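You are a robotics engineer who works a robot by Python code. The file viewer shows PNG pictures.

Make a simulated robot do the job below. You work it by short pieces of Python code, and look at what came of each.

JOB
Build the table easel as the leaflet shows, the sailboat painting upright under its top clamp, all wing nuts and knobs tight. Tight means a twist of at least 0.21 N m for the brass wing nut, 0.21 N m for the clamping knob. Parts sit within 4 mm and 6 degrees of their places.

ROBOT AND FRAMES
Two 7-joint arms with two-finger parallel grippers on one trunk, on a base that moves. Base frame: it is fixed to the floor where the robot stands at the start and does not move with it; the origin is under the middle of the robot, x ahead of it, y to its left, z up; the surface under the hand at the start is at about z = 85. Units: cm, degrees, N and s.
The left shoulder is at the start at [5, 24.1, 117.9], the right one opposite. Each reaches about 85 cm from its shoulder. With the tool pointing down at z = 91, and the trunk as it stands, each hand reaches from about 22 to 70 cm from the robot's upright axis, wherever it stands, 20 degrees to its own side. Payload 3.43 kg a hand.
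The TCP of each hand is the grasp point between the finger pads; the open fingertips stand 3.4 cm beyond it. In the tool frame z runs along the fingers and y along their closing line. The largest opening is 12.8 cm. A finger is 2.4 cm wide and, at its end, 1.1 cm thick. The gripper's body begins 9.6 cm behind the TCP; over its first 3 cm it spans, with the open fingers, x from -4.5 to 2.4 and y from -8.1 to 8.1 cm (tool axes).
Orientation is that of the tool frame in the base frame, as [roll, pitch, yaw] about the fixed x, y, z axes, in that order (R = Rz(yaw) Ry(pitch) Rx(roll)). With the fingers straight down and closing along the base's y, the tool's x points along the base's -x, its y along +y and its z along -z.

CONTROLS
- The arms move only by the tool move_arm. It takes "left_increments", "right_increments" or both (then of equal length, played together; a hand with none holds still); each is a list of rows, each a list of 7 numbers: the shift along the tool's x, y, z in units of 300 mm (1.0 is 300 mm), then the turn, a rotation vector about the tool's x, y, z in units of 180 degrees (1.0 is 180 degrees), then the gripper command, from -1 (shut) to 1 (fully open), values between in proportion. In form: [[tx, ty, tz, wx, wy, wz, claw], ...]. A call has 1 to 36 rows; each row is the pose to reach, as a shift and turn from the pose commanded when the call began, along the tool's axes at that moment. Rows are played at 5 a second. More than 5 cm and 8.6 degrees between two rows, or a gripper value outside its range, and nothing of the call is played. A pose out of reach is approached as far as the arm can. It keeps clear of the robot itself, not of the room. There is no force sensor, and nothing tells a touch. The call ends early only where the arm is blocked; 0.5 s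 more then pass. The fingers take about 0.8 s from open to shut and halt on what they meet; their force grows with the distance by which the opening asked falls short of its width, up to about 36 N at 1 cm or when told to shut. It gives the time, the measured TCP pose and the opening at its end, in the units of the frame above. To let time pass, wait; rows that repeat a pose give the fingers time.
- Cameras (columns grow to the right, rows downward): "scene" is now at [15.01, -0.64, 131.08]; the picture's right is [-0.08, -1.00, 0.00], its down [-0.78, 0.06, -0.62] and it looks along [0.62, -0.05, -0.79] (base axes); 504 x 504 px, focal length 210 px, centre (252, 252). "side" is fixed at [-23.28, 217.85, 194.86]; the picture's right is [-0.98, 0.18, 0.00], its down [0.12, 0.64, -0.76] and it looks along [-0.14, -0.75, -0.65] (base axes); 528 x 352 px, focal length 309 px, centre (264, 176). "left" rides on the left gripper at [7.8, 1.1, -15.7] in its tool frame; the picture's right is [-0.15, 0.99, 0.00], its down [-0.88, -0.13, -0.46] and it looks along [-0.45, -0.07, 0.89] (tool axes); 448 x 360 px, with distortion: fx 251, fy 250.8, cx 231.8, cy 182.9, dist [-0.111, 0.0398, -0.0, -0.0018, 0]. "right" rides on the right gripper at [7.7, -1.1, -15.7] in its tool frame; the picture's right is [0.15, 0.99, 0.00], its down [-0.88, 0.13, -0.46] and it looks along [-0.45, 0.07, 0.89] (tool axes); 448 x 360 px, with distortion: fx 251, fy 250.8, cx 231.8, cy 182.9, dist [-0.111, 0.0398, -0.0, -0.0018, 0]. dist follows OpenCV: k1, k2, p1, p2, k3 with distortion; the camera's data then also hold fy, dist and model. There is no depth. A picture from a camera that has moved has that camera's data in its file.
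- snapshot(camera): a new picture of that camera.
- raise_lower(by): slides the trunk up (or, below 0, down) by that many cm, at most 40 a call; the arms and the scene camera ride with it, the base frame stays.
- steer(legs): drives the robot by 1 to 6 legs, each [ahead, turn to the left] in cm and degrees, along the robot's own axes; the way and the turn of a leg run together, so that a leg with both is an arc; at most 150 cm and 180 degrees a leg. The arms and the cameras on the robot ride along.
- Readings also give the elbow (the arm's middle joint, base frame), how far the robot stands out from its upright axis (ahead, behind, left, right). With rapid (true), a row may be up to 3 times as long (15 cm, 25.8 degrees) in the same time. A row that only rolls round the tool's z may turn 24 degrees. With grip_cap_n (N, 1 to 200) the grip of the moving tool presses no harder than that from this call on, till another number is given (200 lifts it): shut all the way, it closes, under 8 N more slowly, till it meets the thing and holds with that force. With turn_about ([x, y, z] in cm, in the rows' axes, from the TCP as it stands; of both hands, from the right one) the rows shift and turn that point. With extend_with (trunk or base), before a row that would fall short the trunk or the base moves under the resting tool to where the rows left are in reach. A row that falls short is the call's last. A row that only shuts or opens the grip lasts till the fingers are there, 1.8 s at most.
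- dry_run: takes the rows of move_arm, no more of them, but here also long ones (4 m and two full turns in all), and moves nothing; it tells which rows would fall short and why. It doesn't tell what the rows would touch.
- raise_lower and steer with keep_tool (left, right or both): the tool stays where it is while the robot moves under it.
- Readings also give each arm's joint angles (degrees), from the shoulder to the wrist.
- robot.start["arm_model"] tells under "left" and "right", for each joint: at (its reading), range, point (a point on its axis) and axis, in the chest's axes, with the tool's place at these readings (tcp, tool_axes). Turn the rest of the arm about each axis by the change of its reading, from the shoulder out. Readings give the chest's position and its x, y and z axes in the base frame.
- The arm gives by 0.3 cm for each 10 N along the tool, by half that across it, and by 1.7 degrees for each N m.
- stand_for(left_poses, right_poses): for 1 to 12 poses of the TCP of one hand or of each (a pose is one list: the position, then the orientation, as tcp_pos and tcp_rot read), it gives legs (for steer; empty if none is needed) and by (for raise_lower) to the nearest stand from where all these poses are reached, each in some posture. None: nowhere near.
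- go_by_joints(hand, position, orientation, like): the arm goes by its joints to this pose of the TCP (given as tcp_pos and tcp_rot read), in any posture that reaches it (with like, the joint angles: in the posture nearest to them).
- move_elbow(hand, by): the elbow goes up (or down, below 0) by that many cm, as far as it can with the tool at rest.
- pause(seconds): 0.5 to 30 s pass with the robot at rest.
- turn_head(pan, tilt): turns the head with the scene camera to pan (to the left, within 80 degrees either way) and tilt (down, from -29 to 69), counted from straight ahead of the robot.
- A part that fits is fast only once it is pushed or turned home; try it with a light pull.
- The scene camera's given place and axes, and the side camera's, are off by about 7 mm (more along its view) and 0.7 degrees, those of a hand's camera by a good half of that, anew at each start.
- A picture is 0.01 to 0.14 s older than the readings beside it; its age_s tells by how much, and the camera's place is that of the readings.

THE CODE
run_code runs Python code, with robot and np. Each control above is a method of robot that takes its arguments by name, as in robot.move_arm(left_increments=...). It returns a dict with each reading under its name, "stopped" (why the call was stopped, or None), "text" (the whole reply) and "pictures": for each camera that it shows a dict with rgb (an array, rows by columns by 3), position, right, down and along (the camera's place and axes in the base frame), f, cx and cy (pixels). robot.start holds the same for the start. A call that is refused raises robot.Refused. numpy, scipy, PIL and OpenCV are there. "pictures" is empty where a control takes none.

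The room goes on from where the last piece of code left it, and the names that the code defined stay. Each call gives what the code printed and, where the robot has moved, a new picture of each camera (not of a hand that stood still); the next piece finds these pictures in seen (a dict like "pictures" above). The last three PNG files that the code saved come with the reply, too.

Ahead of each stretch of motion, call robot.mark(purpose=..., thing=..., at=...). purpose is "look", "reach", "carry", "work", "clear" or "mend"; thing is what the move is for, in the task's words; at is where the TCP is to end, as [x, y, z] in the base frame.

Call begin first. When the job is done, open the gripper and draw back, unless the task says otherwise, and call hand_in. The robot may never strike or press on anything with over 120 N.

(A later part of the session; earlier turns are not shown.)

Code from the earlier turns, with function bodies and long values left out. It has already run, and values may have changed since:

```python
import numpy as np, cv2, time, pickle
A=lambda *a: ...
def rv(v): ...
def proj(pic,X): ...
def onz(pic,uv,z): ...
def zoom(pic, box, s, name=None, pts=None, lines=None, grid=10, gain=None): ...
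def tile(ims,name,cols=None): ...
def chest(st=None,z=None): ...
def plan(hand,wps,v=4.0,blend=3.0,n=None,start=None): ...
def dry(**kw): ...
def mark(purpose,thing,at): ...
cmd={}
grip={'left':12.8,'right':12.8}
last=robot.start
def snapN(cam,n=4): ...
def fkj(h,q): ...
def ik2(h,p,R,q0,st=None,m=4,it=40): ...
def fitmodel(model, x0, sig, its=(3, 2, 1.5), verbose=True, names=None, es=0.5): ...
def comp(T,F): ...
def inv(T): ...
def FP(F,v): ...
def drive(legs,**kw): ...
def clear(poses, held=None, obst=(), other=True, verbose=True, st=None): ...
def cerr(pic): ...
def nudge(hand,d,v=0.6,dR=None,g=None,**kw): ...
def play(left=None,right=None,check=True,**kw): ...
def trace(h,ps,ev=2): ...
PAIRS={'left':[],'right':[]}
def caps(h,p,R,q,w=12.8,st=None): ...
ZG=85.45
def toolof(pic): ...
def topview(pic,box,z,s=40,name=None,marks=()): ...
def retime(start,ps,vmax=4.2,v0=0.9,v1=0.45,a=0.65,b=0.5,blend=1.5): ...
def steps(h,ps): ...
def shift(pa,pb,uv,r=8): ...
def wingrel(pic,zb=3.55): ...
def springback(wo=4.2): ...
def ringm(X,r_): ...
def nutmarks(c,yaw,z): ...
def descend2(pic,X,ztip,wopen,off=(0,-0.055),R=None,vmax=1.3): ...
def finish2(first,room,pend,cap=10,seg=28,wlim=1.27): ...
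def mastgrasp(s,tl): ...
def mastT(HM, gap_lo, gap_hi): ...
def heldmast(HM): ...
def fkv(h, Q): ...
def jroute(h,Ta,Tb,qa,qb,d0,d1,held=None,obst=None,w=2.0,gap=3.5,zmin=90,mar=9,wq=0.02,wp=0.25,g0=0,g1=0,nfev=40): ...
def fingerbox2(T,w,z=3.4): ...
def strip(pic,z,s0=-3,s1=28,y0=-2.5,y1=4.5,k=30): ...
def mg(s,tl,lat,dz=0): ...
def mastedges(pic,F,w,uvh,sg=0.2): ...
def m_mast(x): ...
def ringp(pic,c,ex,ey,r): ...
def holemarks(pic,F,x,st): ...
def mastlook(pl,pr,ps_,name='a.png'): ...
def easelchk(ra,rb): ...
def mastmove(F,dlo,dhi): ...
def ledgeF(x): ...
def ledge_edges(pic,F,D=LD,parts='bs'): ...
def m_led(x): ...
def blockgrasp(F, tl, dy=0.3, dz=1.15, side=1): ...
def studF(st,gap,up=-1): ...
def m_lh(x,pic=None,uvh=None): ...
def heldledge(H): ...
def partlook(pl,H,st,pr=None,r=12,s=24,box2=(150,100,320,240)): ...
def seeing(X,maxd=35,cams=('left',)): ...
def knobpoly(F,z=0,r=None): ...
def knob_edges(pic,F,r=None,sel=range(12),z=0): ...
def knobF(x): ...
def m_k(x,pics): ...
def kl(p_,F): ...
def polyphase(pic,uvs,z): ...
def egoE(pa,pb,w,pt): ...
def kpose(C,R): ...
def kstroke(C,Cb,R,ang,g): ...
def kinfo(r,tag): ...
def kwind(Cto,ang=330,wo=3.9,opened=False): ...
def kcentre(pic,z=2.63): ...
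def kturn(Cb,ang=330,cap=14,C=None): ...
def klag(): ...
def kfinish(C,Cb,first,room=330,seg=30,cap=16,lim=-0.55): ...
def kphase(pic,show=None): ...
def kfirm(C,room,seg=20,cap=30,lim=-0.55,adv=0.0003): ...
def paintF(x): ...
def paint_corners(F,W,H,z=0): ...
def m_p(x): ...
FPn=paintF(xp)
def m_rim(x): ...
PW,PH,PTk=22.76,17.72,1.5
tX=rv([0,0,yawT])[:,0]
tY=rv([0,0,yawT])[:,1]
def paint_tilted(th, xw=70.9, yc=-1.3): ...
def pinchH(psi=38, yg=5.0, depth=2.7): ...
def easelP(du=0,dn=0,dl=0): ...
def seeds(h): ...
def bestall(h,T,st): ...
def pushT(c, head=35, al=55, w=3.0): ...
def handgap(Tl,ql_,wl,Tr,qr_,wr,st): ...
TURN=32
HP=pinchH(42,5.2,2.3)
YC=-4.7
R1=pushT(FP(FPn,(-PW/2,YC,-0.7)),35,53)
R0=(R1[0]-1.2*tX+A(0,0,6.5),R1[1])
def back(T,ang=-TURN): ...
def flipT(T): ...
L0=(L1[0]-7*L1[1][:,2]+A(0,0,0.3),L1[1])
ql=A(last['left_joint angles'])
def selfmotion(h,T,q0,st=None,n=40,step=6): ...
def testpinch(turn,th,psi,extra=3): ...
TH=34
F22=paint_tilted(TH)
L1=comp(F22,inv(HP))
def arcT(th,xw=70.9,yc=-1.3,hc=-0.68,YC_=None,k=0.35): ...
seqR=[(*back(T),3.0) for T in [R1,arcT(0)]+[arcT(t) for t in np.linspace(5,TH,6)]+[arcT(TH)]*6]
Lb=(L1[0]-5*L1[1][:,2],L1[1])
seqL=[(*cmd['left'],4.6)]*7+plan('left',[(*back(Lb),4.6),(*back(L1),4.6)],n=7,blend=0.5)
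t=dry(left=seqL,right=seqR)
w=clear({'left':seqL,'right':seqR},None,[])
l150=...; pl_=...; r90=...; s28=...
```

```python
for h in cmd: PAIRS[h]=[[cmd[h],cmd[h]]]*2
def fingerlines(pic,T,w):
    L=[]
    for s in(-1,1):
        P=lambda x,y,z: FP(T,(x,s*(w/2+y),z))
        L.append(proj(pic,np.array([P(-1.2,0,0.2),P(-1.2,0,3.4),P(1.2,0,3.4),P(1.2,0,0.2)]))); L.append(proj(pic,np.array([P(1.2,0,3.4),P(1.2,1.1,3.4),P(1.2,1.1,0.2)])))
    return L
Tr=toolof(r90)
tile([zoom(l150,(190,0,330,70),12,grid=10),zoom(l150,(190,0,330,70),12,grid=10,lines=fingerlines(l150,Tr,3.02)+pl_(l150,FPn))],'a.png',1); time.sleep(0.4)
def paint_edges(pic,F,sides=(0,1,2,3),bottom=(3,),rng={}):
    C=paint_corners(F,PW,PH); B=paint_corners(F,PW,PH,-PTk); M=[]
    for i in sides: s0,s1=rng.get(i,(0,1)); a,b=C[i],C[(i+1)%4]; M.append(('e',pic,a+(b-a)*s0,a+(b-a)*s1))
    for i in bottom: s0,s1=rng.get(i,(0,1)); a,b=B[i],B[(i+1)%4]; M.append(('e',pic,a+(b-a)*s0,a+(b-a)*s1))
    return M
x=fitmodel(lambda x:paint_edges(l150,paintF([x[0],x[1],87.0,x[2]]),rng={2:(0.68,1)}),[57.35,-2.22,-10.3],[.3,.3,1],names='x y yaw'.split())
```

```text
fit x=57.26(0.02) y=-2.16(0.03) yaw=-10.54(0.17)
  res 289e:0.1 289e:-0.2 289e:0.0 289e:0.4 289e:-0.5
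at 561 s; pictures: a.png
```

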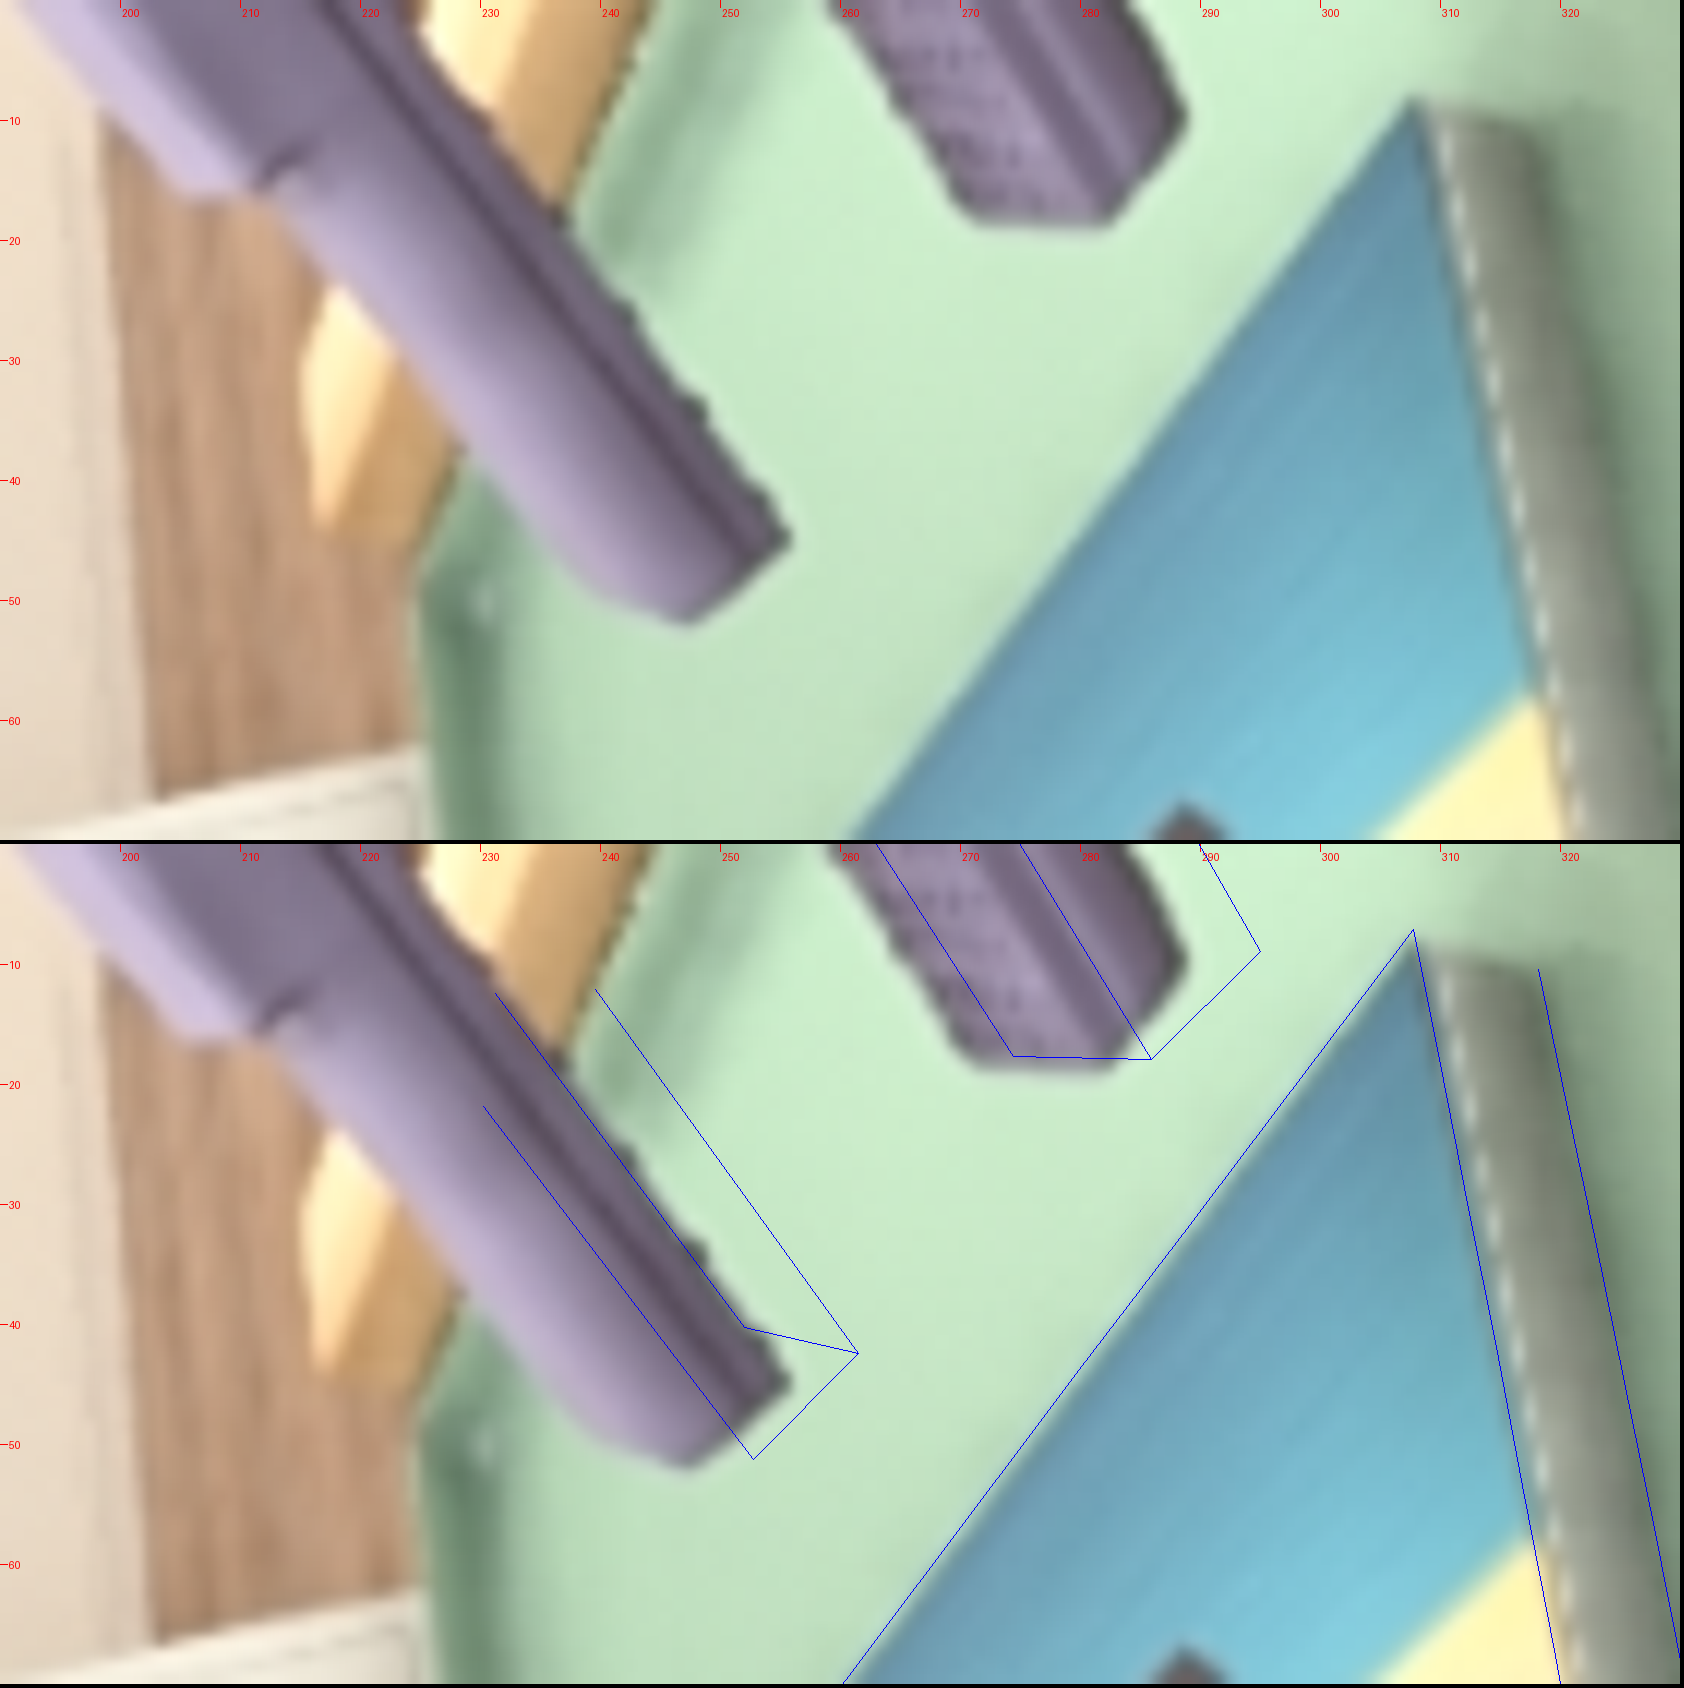

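```python
FPn=paintF([57.30,-2.19,87.0,-10.4])
c1_=FP(FPn,(-PW/2,YC,-0.62)); R1=pushT(c1_-1.0*tX,35,53)
ps=retime((*cmd['right'],3.0),[(R1[0]+A(0,0,2),R1[1],3.0),(*R1,3.0)],vmax=1.8)
mark('reach','sailboat painting',R1[0]); play(right=ps)
l151=snapN('left',4); r91=snapN('right',4); Tr=toolof(r91); print(cerr(r91))
tile([zoom(l151,(270,0,370,70),9,grid=10),zoom(l151,(270,0,370,70),9,grid=10,lines=fingerlines(l151,Tr,3.02)+pl_(l151,FPn)),zoom(r91,(150,100,280,190),7,grid=10),zoom(r91,(150,100,280,190),7,grid=10,lines=fingerlines(r91,Tr,3.02)+pl_(r91,FPn))],'a.png',2); time.sleep(0.4)
```

```text
t 562.4 stopped None base [-2.72, -14.38, -7.2] chest z 117.94
  right [43.12 -4.01 90.26] [142.9, -0.4, 125.1] w 3.02 q [77.6, 2.3, -94.7, 98.3, -135.3, 66.6, -27.4] err(tool) [ 0.04  0.38 -0.04] [-0.1   0.38  0.16]
shots [('left', 291)]
shots [('right', 292)]
(array([0.13, 0.12, 0.09]), array([-0.13,  0.41,  0.1 ]))
at 562 s; pictures: scene, right, side, a.png
```

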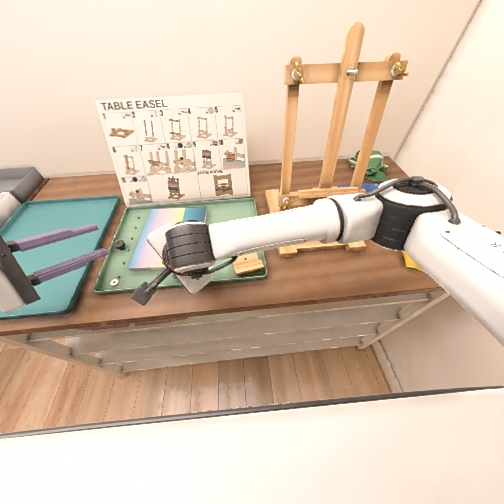

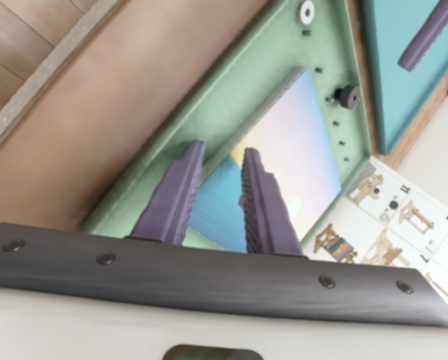

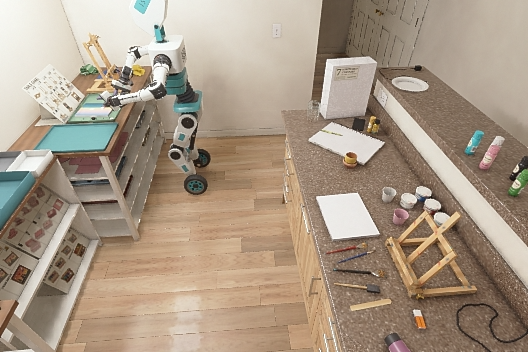

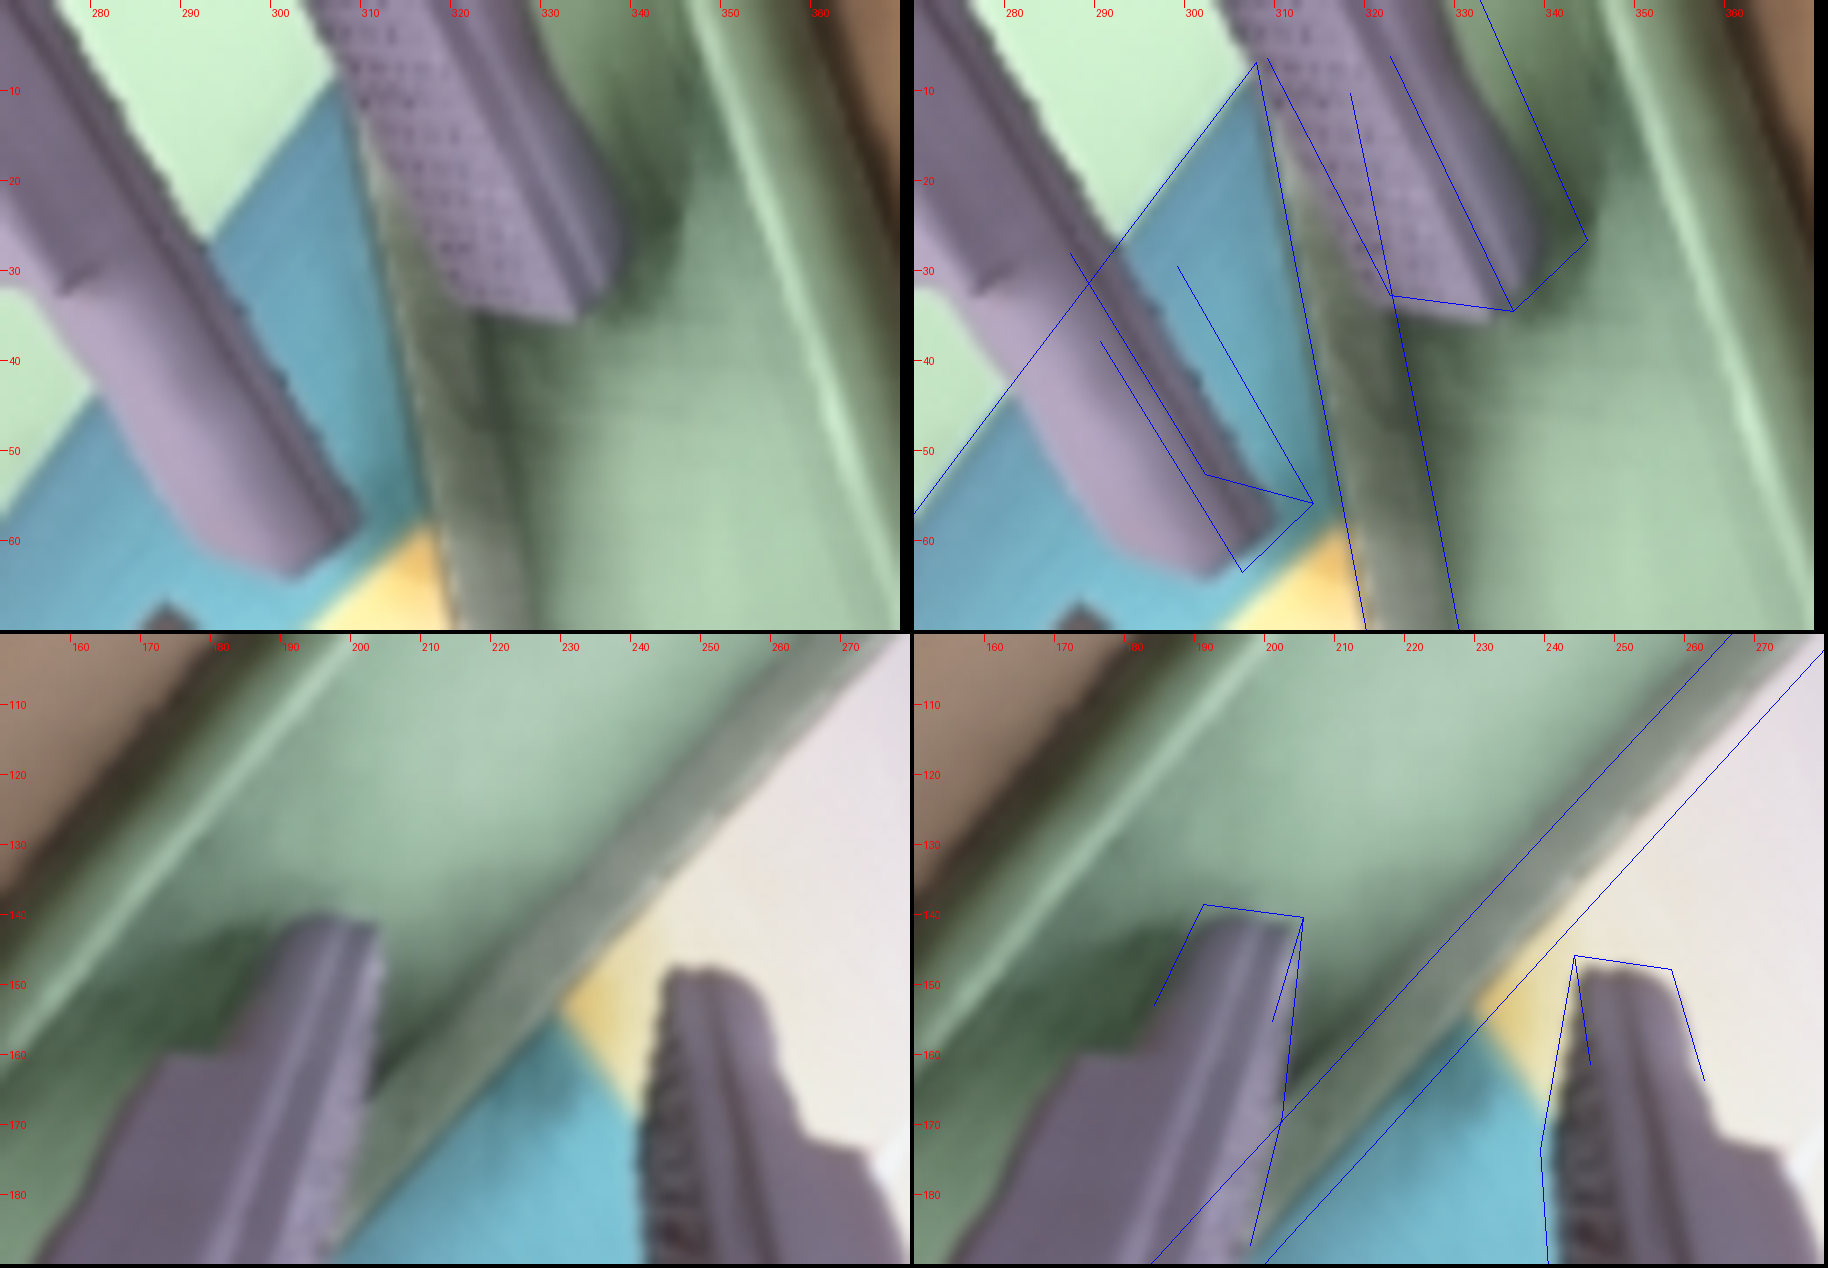

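```python
p,R=cmd['right']; mark('work','sailboat painting',p+2.9*tX-A(0,0,0.25))
play(right=plan('right',[(p+0.4*tX-A(0,0,0.25),R,3.0),(p+2.9*tX-A(0,0,0.25),R,3.0)],v=0.55,blend=0.2))
l152=snapN('left',4); r92=snapN('right',4); print(cerr(r92))
Fg=paintF([59.5,-1.7,87,-6.5])
xg=fitmodel(lambda x:paint_edges(l152,paintF([x[0],x[1],87.0,x[2]]),rng={2:(0.7,1),3:(0,0.5),0:(0.35,1)}),[59.4,-1.7,-6.5],[.6,.6,2],names='x y yaw'.split(),its=(5,3,2,1.5)); Fg=paintF([xg[0],xg[1],87,xg[2]])
C=paint_corners(Fg,PW,PH); print('far corners vs outer rim',[round(71.57+0.1*c[1]-c[0],2) for c in C[1:3]])
print('tray',shift(l151,l152,(377,171),12),shift(l151,l152,(400,205),10),'leaf',shift(l151,l152,(150,135),12))
tile([zoom(l152,(200,0,420,240),4,grid=10),zoom(l152,(200,0,420,240),4,grid=10,lines=pl_(l152,Fg))],'a.png',2); time.sleep(0.4)
```

```text
t 564.4 stopped None base [-2.72, -14.38, -7.2] chest z 117.94
  right [45.92 -4.38 90.03] [143.0, -0.4, 125.1] w 3.06 q [77.8, 2.1, -94.2, 92.7, -132.9, 63.2, -32.1] err(tool) [ 0.02  0.3  -0.12] [0.   0.38 0.16]
shots [('left', 293)]
shots [('right', 294)]
(array([-0.06,  0.08,  0.09]), array([0.01, 0.35, 0.14]))
fit x=59.17(0.03) y=-1.78(0.03) yaw=-9.29(0.22)
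  res 293e:-0.4 293e:-0.2 293e:-0.2 293e:0.4 293e:-0.5
far corners vs outer rim [np.float64(1.37), np.float64(0.26)]
tray [-0.01  0.17] [-0.    0.13] leaf [0.17 0.13]
at 564 s; pictures: scene, right, side, a.png
```

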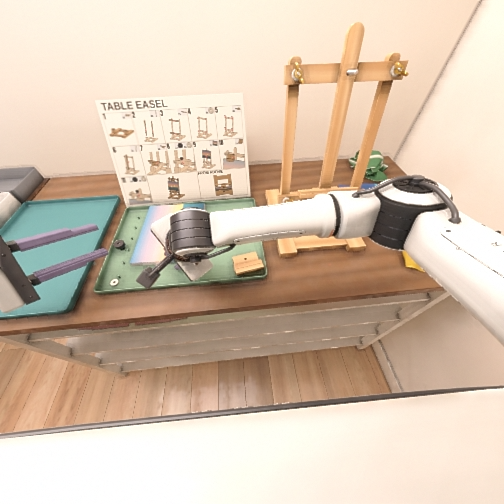

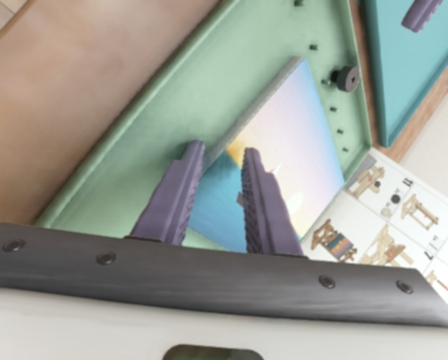

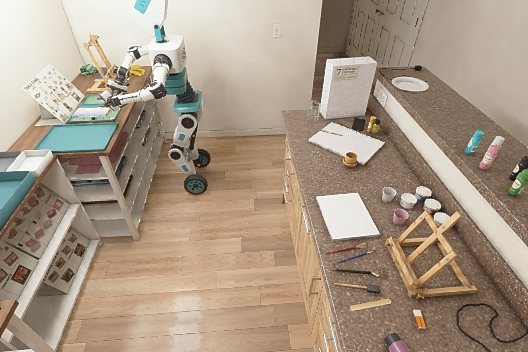

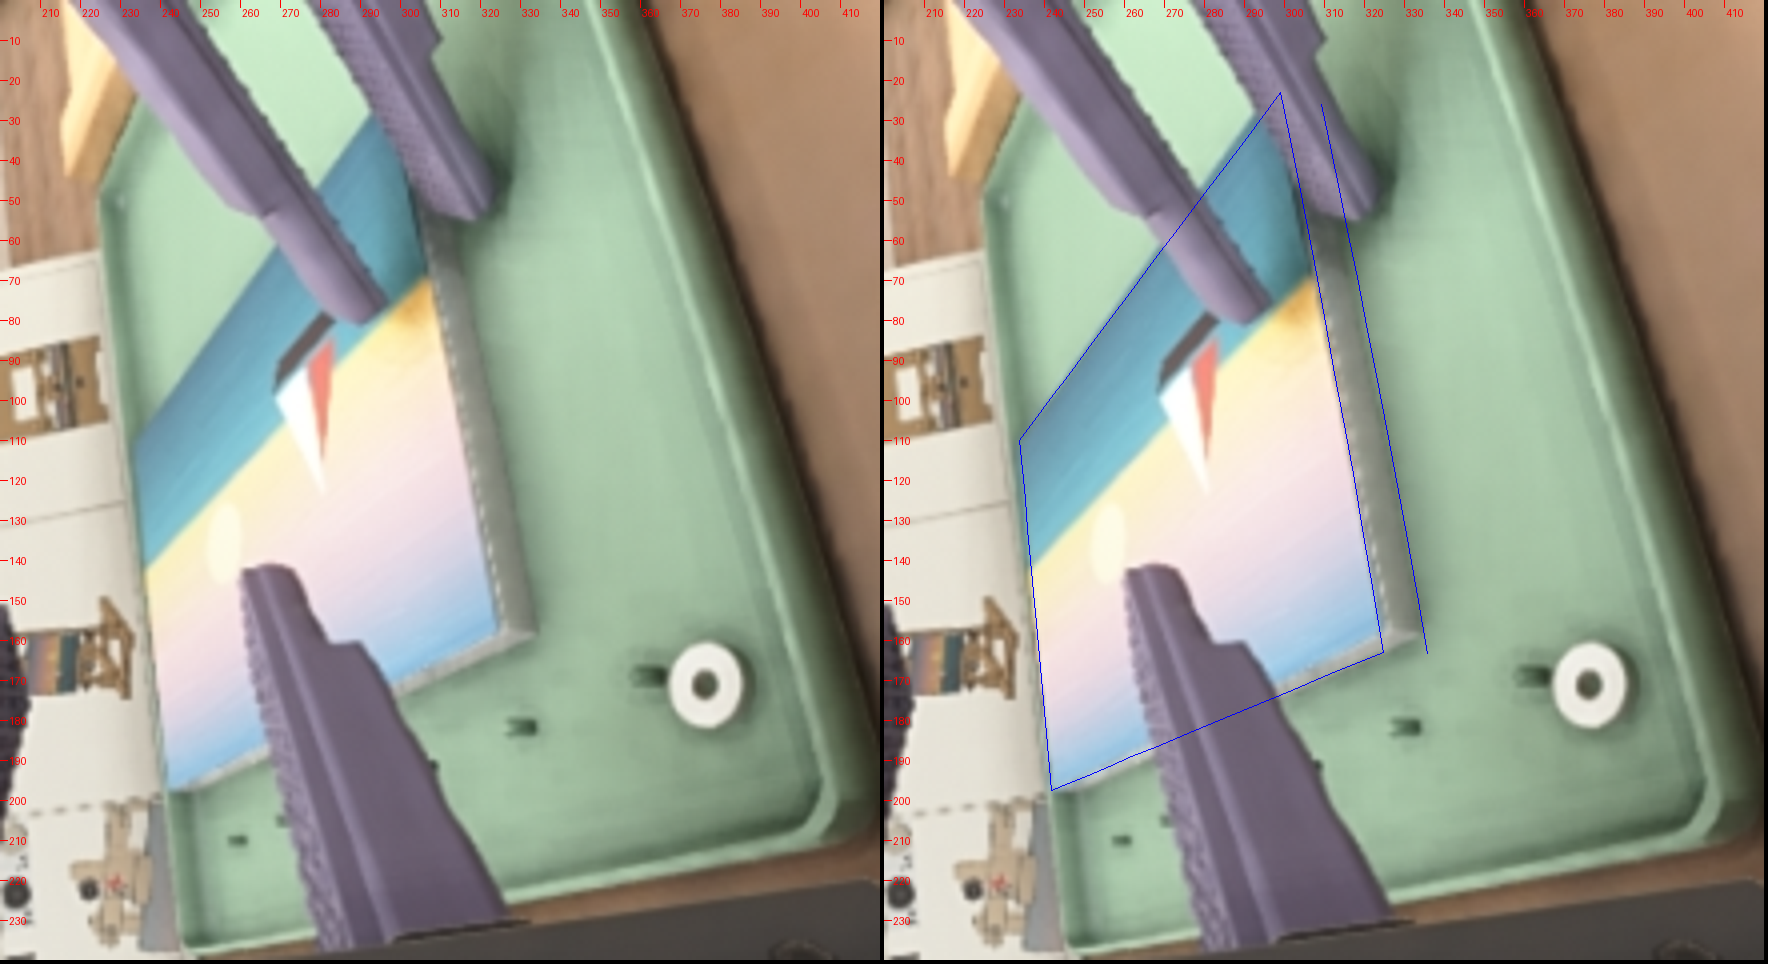

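```python
def m_g(x,pic,pts):
    F=paintF([x[0],x[1],87.0,x[2]]); C=paint_corners(F,PW,PH)
    return [('p',pic,C[i],uv,0.4) for i,uv in pts]+paint_edges(pic,F,sides=(0,1,3),rng={3:(0,0.5),0:(0.35,1)})
x0_=fitmodel(lambda x:m_g(x,l151,[(3,(333.6,152.6))]),[57.3,-2.2,-10.4],[.6,.6,2],names='x y yaw'.split(),its=(2,1.5))
xg=fitmodel(lambda x:m_g(x,l152,[(3,(324.6,157.3)),(2,(242,197))]),[59.2,-1.9,-7.5],[.6,.6,2],names='x y yaw'.split(),its=(2,1.5)); Fg=paintF([xg[0],xg[1],87,xg[2]])
C=paint_corners(Fg,PW,PH); print('far corners vs outer rim',[round(71.57+0.1*c[1]-c[0],2) for c in C[1:3]])
print('right pictures',onz(r91,(230,154.5),87),onz(r92,(229,151),87))
tile([zoom(l152,(215,90,275,240),6,grid=10),zoom(l152,(215,90,275,240),6,grid=10,lines=pl_(l152,Fg)),zoom(r92,(260,120,390,260),6,grid=10,lines=pl_(r92,Fg))],'a.png',3); time.sleep(0.4)
```

```text
fit x=57.31(0.03) y=-2.17(0.03) yaw=-9.92(0.18)
  res 291p:1.4,0.0 291e:0.0 291e:-0.2 291e:0.5 291e:-0.7
fit x=59.26(0.03) y=-2.04(0.03) yaw=-7.67(0.19)
  res 293p:0.0,0.1 293p:0.1,0.9 293e:0.1 293e:0.1 293e:0.3 293e:-0.5
far corners vs outer rim [np.float64(0.98), np.float64(0.37)]
right pictures [45.5  -2.32 87.  ] [47.64 -2.51 87.  ]
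at 564 s; pictures: none, as the robot has not moved
```

```python
nudge('right',0.85*tX-0.5*tY,v=0.35)
l153=snapN('left',4); r93=snapN('right',4); print(cerr(r93))
def trayE(pa,pb): print('tray',shift(pa,pb,(377,171),12),shift(pa,pb,(400,205),10),'leaf',shift(pa,pb,(150,135),12))
trayE(l151,l153)
s1=shift(l152,l153,(324.6,157.3),7); s2=shift(l152,l153,(280,95),10); print(s1,s2)
xg=fitmodel(lambda x:m_g(x,l153,[(3,A(324.6,157.3)+s1)]),[59.5,-2.2,-6],[.6,.6,2],names='x y yaw'.split(),its=(2,1.5)); Fg=paintF([xg[0],xg[1],87,xg[2]])
C=paint_corners(Fg,PW,PH); print('far corners vs outer rim',[round(71.57+0.1*c[1]-c[0],2) for c in C[1:3]])
print('boat moved',onz(l153,A(280,95)+s2,87)-onz(l152,(280,95),87))
tile([zoom(l153,(200,0,420,240),4,grid=10,lines=pl_(l153,Fg)),zoom(r93,(150,40,390,280),4,grid=10,lines=pl_(r93,Fg))],'a.png',2); time.sleep(0.6)
```

```text
t 565.7 stopped None base [-2.72, -14.38, -7.2] chest z 117.94
  right [46.73 -4.87 89.94] [143.0, -0.6, 125.2] w 3.06 q [77.9, 3.0, -93.9, 92.1, -132.0, 62.2, -33.6] err(tool) [ 0.09  0.3  -0.01] [0.  0.6 0.2]
shots [('left', 295)]
shots [('right', 296)]
(array([0.09, 0.21, 0.09]), array([0.01, 0.53, 0.13]))
tray [-0.63  0.09] [-1.02 -0.05] leaf [0.19 0.11]
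[-3.49 -2.24] [-2.22  1.84]
fit x=59.66(0.04) y=-1.86(0.05) yaw=-5.50(0.30)
  res 295p:1.7,0.5 295e:0.2 295e:0.9 295e:0.4 295e:-0.6
far corners vs outer rim [np.float64(0.26), np.float64(0.32)]
boat moved [0.36 0.01 0.  ]
at 566 s; pictures: scene, right, side, a.png
```

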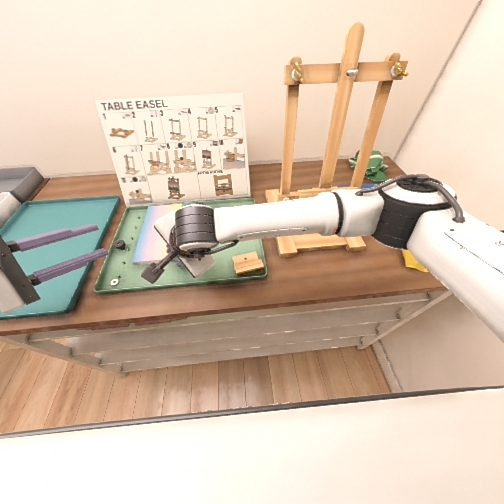

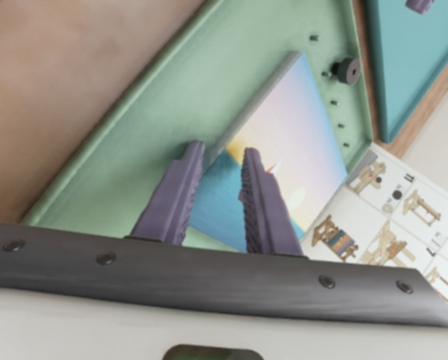

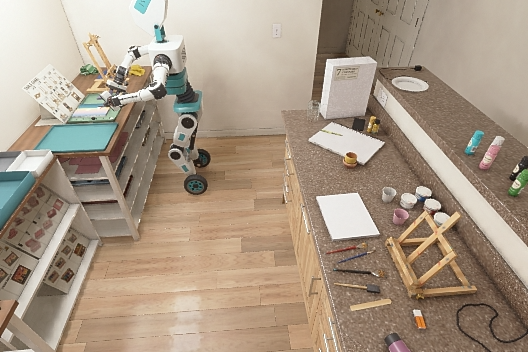

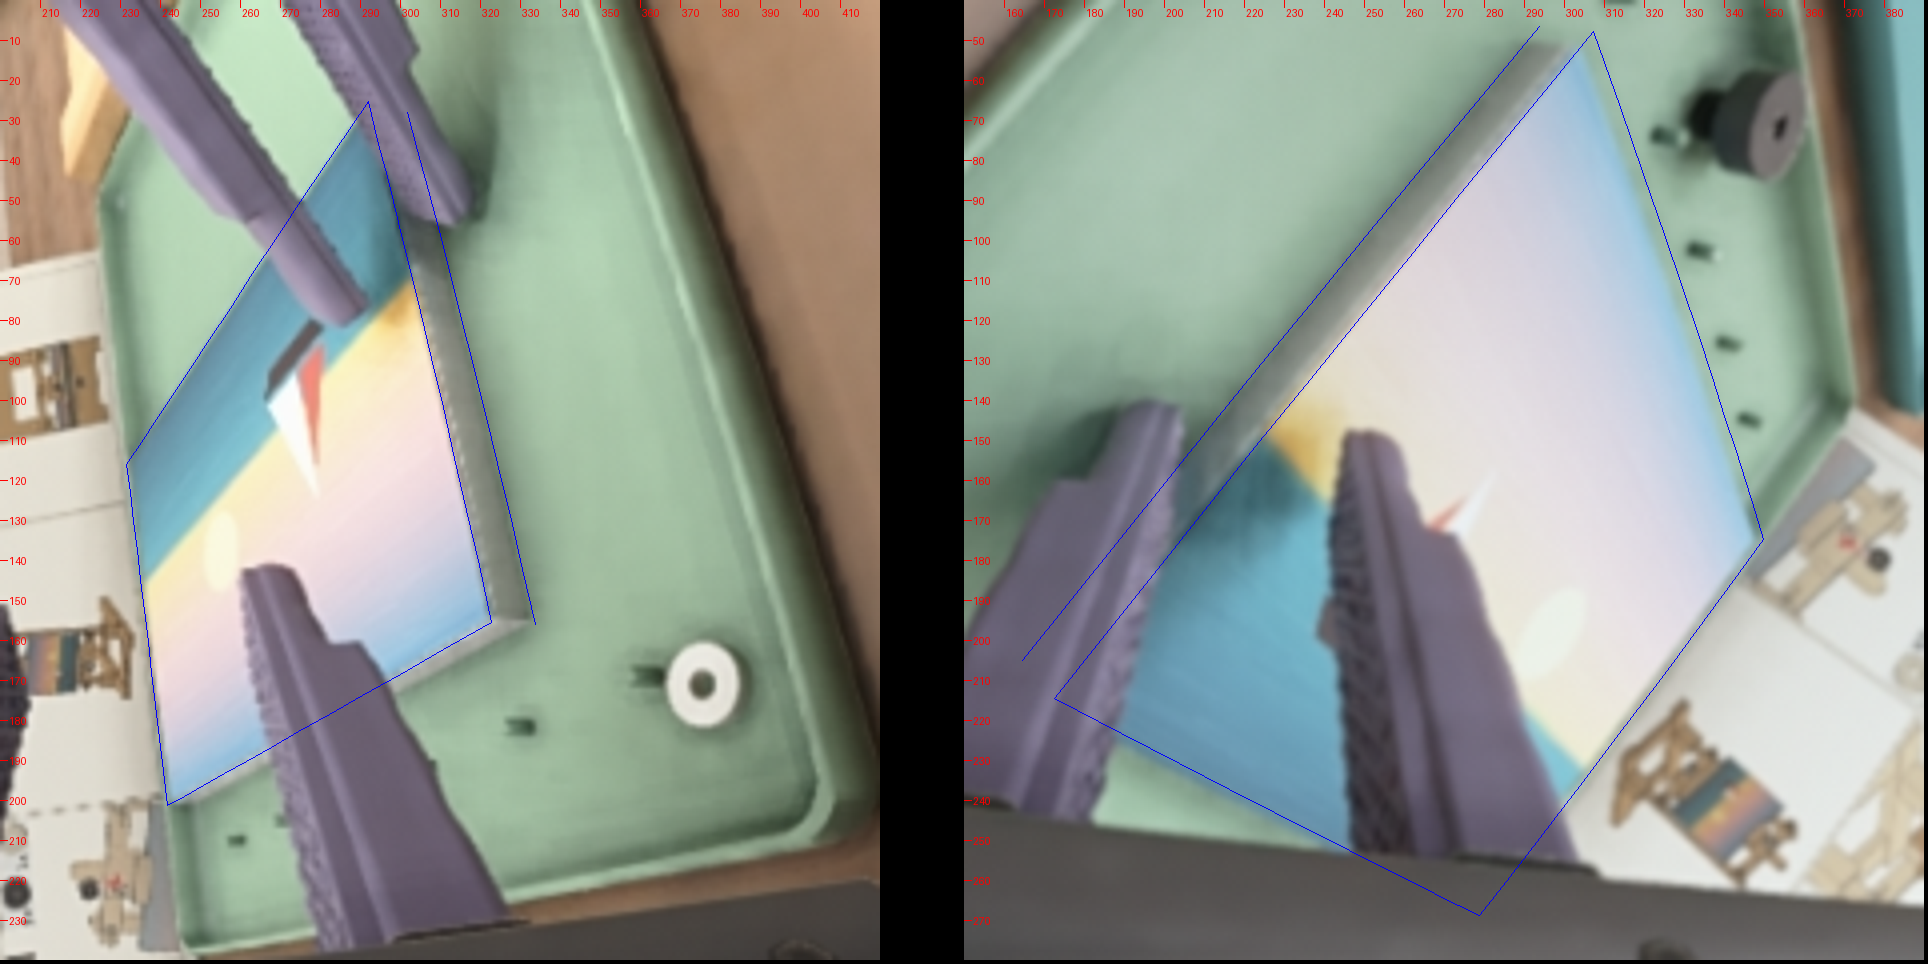

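```python
yP=-5.8; pX=rv([0,0,yP])[:,0]; pY=rv([0,0,yP])[:,1]; PIV=A(59.66,-1.86,ZG)+pX*PW/2
def ptilt(th,s=0.):
    R=rv([0,0,yP])@rv([0,th,0]); return PIV+pX*(s-PTk*np.sin(np.radians(th)))+R@A(-PW/2,0,PTk),R
def creep(th): return 0.12+0.09*PW*np.sin(np.radians(th))
Tr0=cmd['right']; cp=lambda th,s: FP(ptilt(th,s),(-PW/2,-4.7,-0.6))
def rightT(th,s): return Tr0[0]+cp(th,s)-cp(0,0),Tr0[1]
def leftT(th,s,tht,c,d,w,psi=42,yg=5.2):
    # lower pad c under the painting's lower near edge, tips d beyond it; the pads tilted by tht
    e=FP(ptilt(th,s),(-PW/2,yg,-PTk)); Rp=rv([0,0,yP])@rv([0,tht,0]); z=A(np.cos(np.radians(psi)),-np.sin(np.radians(psi)),0); x=A(z[1],-z[0],0); R=Rp@np.column_stack([x,np.cross(z,x),z])
    return e+R[:,2]*(d/z[0]-3.4)+Rp[:,2]*(w/2-c)+0.055*R[:,1],R
W_=5.0; THT=42
Lw=leftT(13.5,creep(13.5),THT,0.8,-2.2,W_)
psA=retime((*cmd['left'],4.6),[(*Lw,W_)],vmax=2.5,v1=0.8)
ths=[0,0.8,2.2,4,6,8,10,12,13.8,15.4,16.8,18,19,19.7,20]
ds=[-2.2]*8+[-1.7,-0.7,0.4,1.3,1.9,2.2,2.3]
rowsR=[(*rightT(t,creep(t)),3.0) for t in ths]; rowsL=[(*leftT(max(t,13.5),creep(max(t,13.5)),THT,0.8,d,W_),W_) for t,d in zip(ths,ds)]
n0=max(len(psA)-4,0); allL=psA[:n0]+psA[n0:]+rowsL[len(psA)-n0:]; allR=[(*Tr0,3.0)]*n0+rowsR
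print(len(psA),len(allL),len(allR),steps('left',allL),steps('right',allR))
# the second part, for the dry run only
L2a=[(*leftT(t,1.0,tt,0,2.3,w_),w_) for t,tt,w_ in ((22,41,5),(26,40,4.5),(30,38.5,3.5),(34,37,2.5),(36,36,1.5))]
print(dry(left=allL+L2a,right=allR+[(allR[-1][0]-4*pX,allR[-1][1],3.0)]*5))
w=clear({'left':allL,'right':allR},None,[]); trace('left',allL+L2a,2)
```

```text
6 17 17 (np.float64(1.4110360480324415), np.float64(4.259042383459578)) (np.float64(0.799574916605343), np.float64(0.0))
every row is in reach
rows 17 ik {'left': 0.02, 'right': 0.02} closest [((0.0, 0), ('right', 'finger', 'table')), ((4.5, 14), ('left', 'finger', 'table')), ((4.5, 16), ('Lfinger', 'Rfinger')), ((7.5, 14), ('left', 'body', 'table')), ((8.3, 0), ('right', 'body', 'table')), ((12.3, 3), ('Lfinger', 'Rbody'))]
   left q end [  96.   78. -119.  109.  144.  -17.   53.] min [  96.   78. -124.  109.  142.  -24.   21.] max [ 103.  100. -118.  117.  158.  -17.   53.]
   right q end [  85.    3.  -88.   91. -123.   67.  -39.] min [  78.    3.  -94.   91. -133.   63.  -39.] max [  85.    3.  -88.   93. -123.   67.  -33.]
   0 [46. 11. 98.] 0.02 [ 103.  100. -124.  117.  158.  -23.   21.] [  6.  40. 116.]
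   2 [47. 10. 97.] 0.01 [  99.   95. -120.  115.  151.  -23.   35.] [  9.  39. 117.]
   4 [48.  9. 95.] 0.02 [  97.   90. -118.  113.  144.  -24.   47.] [ 11.  39. 117.]
   6 [48.  9. 95.] 0.01 [  97.   89. -118.  113.  142.  -24.   50.] [ 11.  39. 117.]
   8 [48.  9. 95.] 0.01 [  97.   89. -118.  113.  142.  -24.   50.] [ 11.  39. 117.]
   10 [48.  8. 95.] 0.01 [  97.   88. -119.  112.  143.  -23.   50.] [ 12.  39. 117.]
   12 [50.  6. 95.] 0.0 [  96.   83. -119.  111.  143.  -20.   51.] [ 15.  38. 118.]
   14 [51.  5. 95.] 0.01 [  96.   79. -119.  109.  144.  -18.   52.] [ 17.  37. 118.]
   16 [51.  4. 95.] 0.01 [  96.   78. -119.  109.  144.  -17.   53.] [ 17.  37. 118.]
   18 [53.  4. 97.] 0.01 [ 100.   78. -119.  108.  142.  -19.   56.] [ 17.  37. 118.]
   20 [53.  4. 99.] 0.01 [ 101.   78. -118.  109.  141.  -18.   56.] [ 17.  37. 119.]
   21 [ 54.   4. 100.] 0.01 [ 101.   78. -117.  109.  142.  -18.   55.] [ 17.  37. 119.]
at 566 s; pictures: scene, side
```

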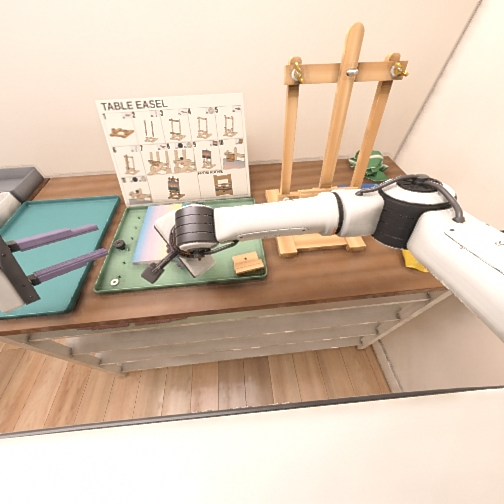

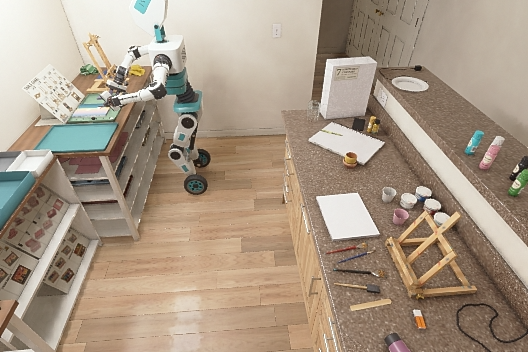

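```python
mark('work','sailboat painting',allR[-1][0])
play(left=allL,right=allR,check=False)
l154=snapN('left',4); r94=snapN('right',4); s29=snapN('scene',3)
Fq=ptilt(20,creep(20))
tile([zoom(l154,(0,0,448,360),2,grid=20,lines=pl_(l154,Fq)),zoom(r94,(0,0,448,360),2,grid=20,lines=pl_(r94,Fq))],'a.png',2); time.sleep(0.6)
```

```text
t 569.4 stopped None base [-2.72, -14.38, -7.2] chest z 117.94
  left [51.32  4.42 94.54] [-123.7, -26.5, -129.3] w 5.01 q [94.5, 78.1, -117.4, 109.2, 141.8, -16.7, 54.8] err(tool) [ 0.05  0.16 -0.06] [ 0.22 -0.27 -0.06]
  right [48.87 -5.43 97.56] [142.9, -0.4, 125.1] w 3.03 q [85.3, 3.1, -87.7, 90.5, -122.3, 66.4, -39.4] err(tool) [-0.3   0.18  0.03] [-0.1   0.38  0.16]
shots [('left', 297)]
shots [('right', 298)]
shots [('scene', 299)]
at 569 s; pictures: scene, right, left, side, a.png
```

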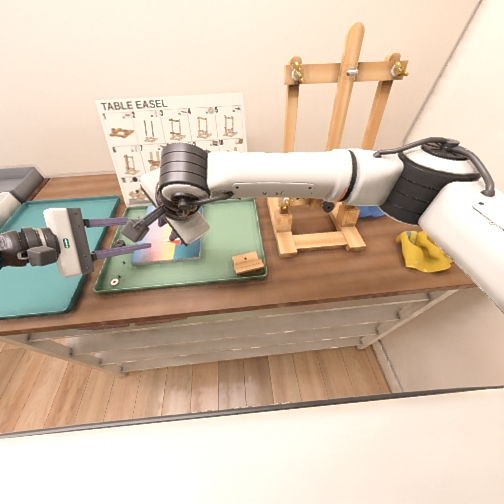

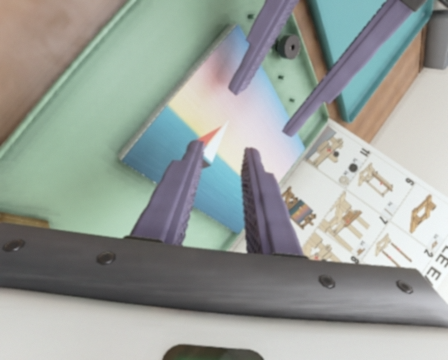

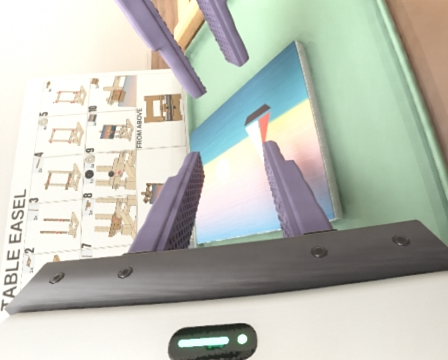

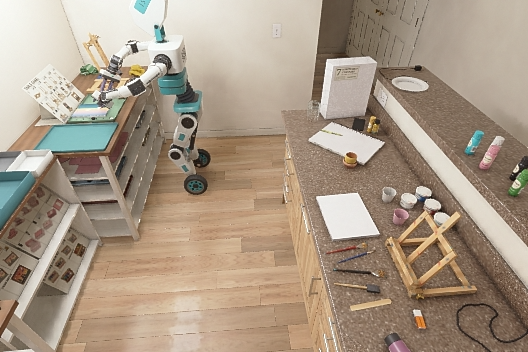

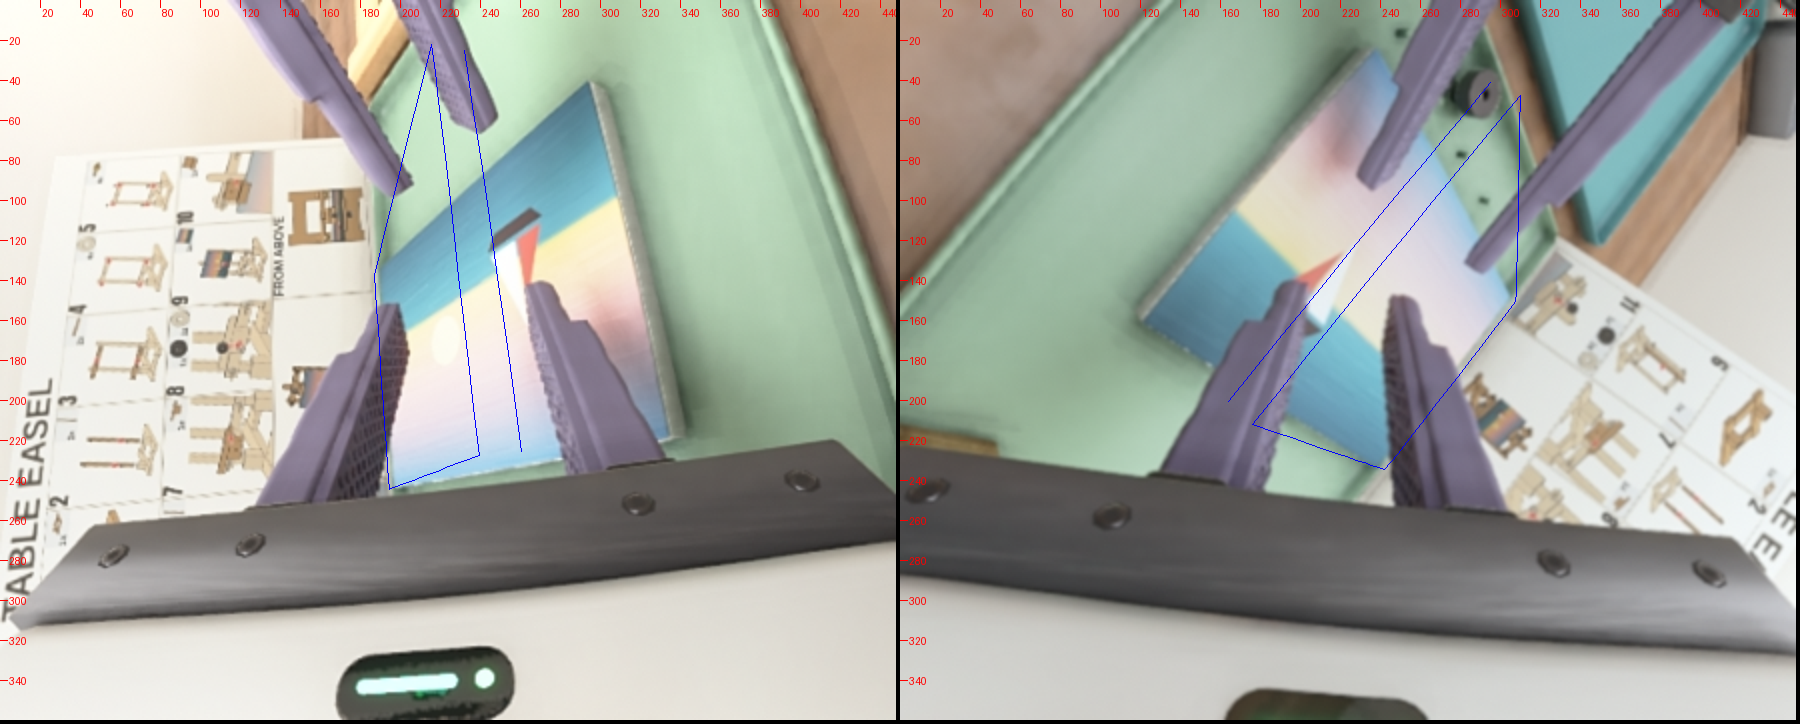

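```python
xg2=fitmodel(lambda x:paint_edges(l154,paintF([x[0],x[1],87.0,x[2]]),sides=(0,3,1),rng={1:(0,0.15),3:(0,1)})+[('p',l154,paint_corners(paintF([x[0],x[1],87.0,x[2]]),PW,PH)[0],(295.3,40.3),0.5),('p',l154,paint_corners(paintF([x[0],x[1],87.0,x[2]]),PW,PH)[3],(333.3,219),0.5)],[60,-1.9,-5.8],[1,1,2],names='x y yaw'.split(),its=(2,1.5))
Fg2=paintF([xg2[0],xg2[1],87,xg2[2]])
def m_t(x,pic):
    f=lambda y: A(71.57+x[0]+0.1*y,y,87.07); n=lambda y: A(40.4+x[1]+0.1*y,y,87.07)
    return [('e',pic,f(-22),f(-13))]
ims=[]
for p_ in (l153,l154):
    ims.append(topview(p_,(37,-14,50,12),87.07,30))
for p_ in (s28,s29):
    ims.append(topview(p_,(36,-29,50,-3),87.07,30))
tile(ims,'a.png',2)
tile([topview(p_,(66,-27,78,-1),86.5,32) for p_ in (l153,l154)]+[topview(p_,(66,-2,78,20),86.5,32) for p_ in (r91,r94)],'b.png',2); time.sleep(0.6)
print('scene shifts: clamp',shift(s28,s29,(247,263),10),'washer',shift(s28,s29,(115,282),6),'easel',shift(s28,s29,(286,245),10))
```

```text
fit x=60.13(0.02) y=-1.88(0.03) yaw=-6.19(0.17)
  res 297e:0.1 297e:-0.2 297e:1.2 297e:0.5 297p:-5.2,3.5 297p:-5.5,2.9
scene shifts: clamp [-0.22 -0.61] washer [ 4.59 -3.46] easel [0.26 0.  ]
at 569 s; pictures: a.png, b.png
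```

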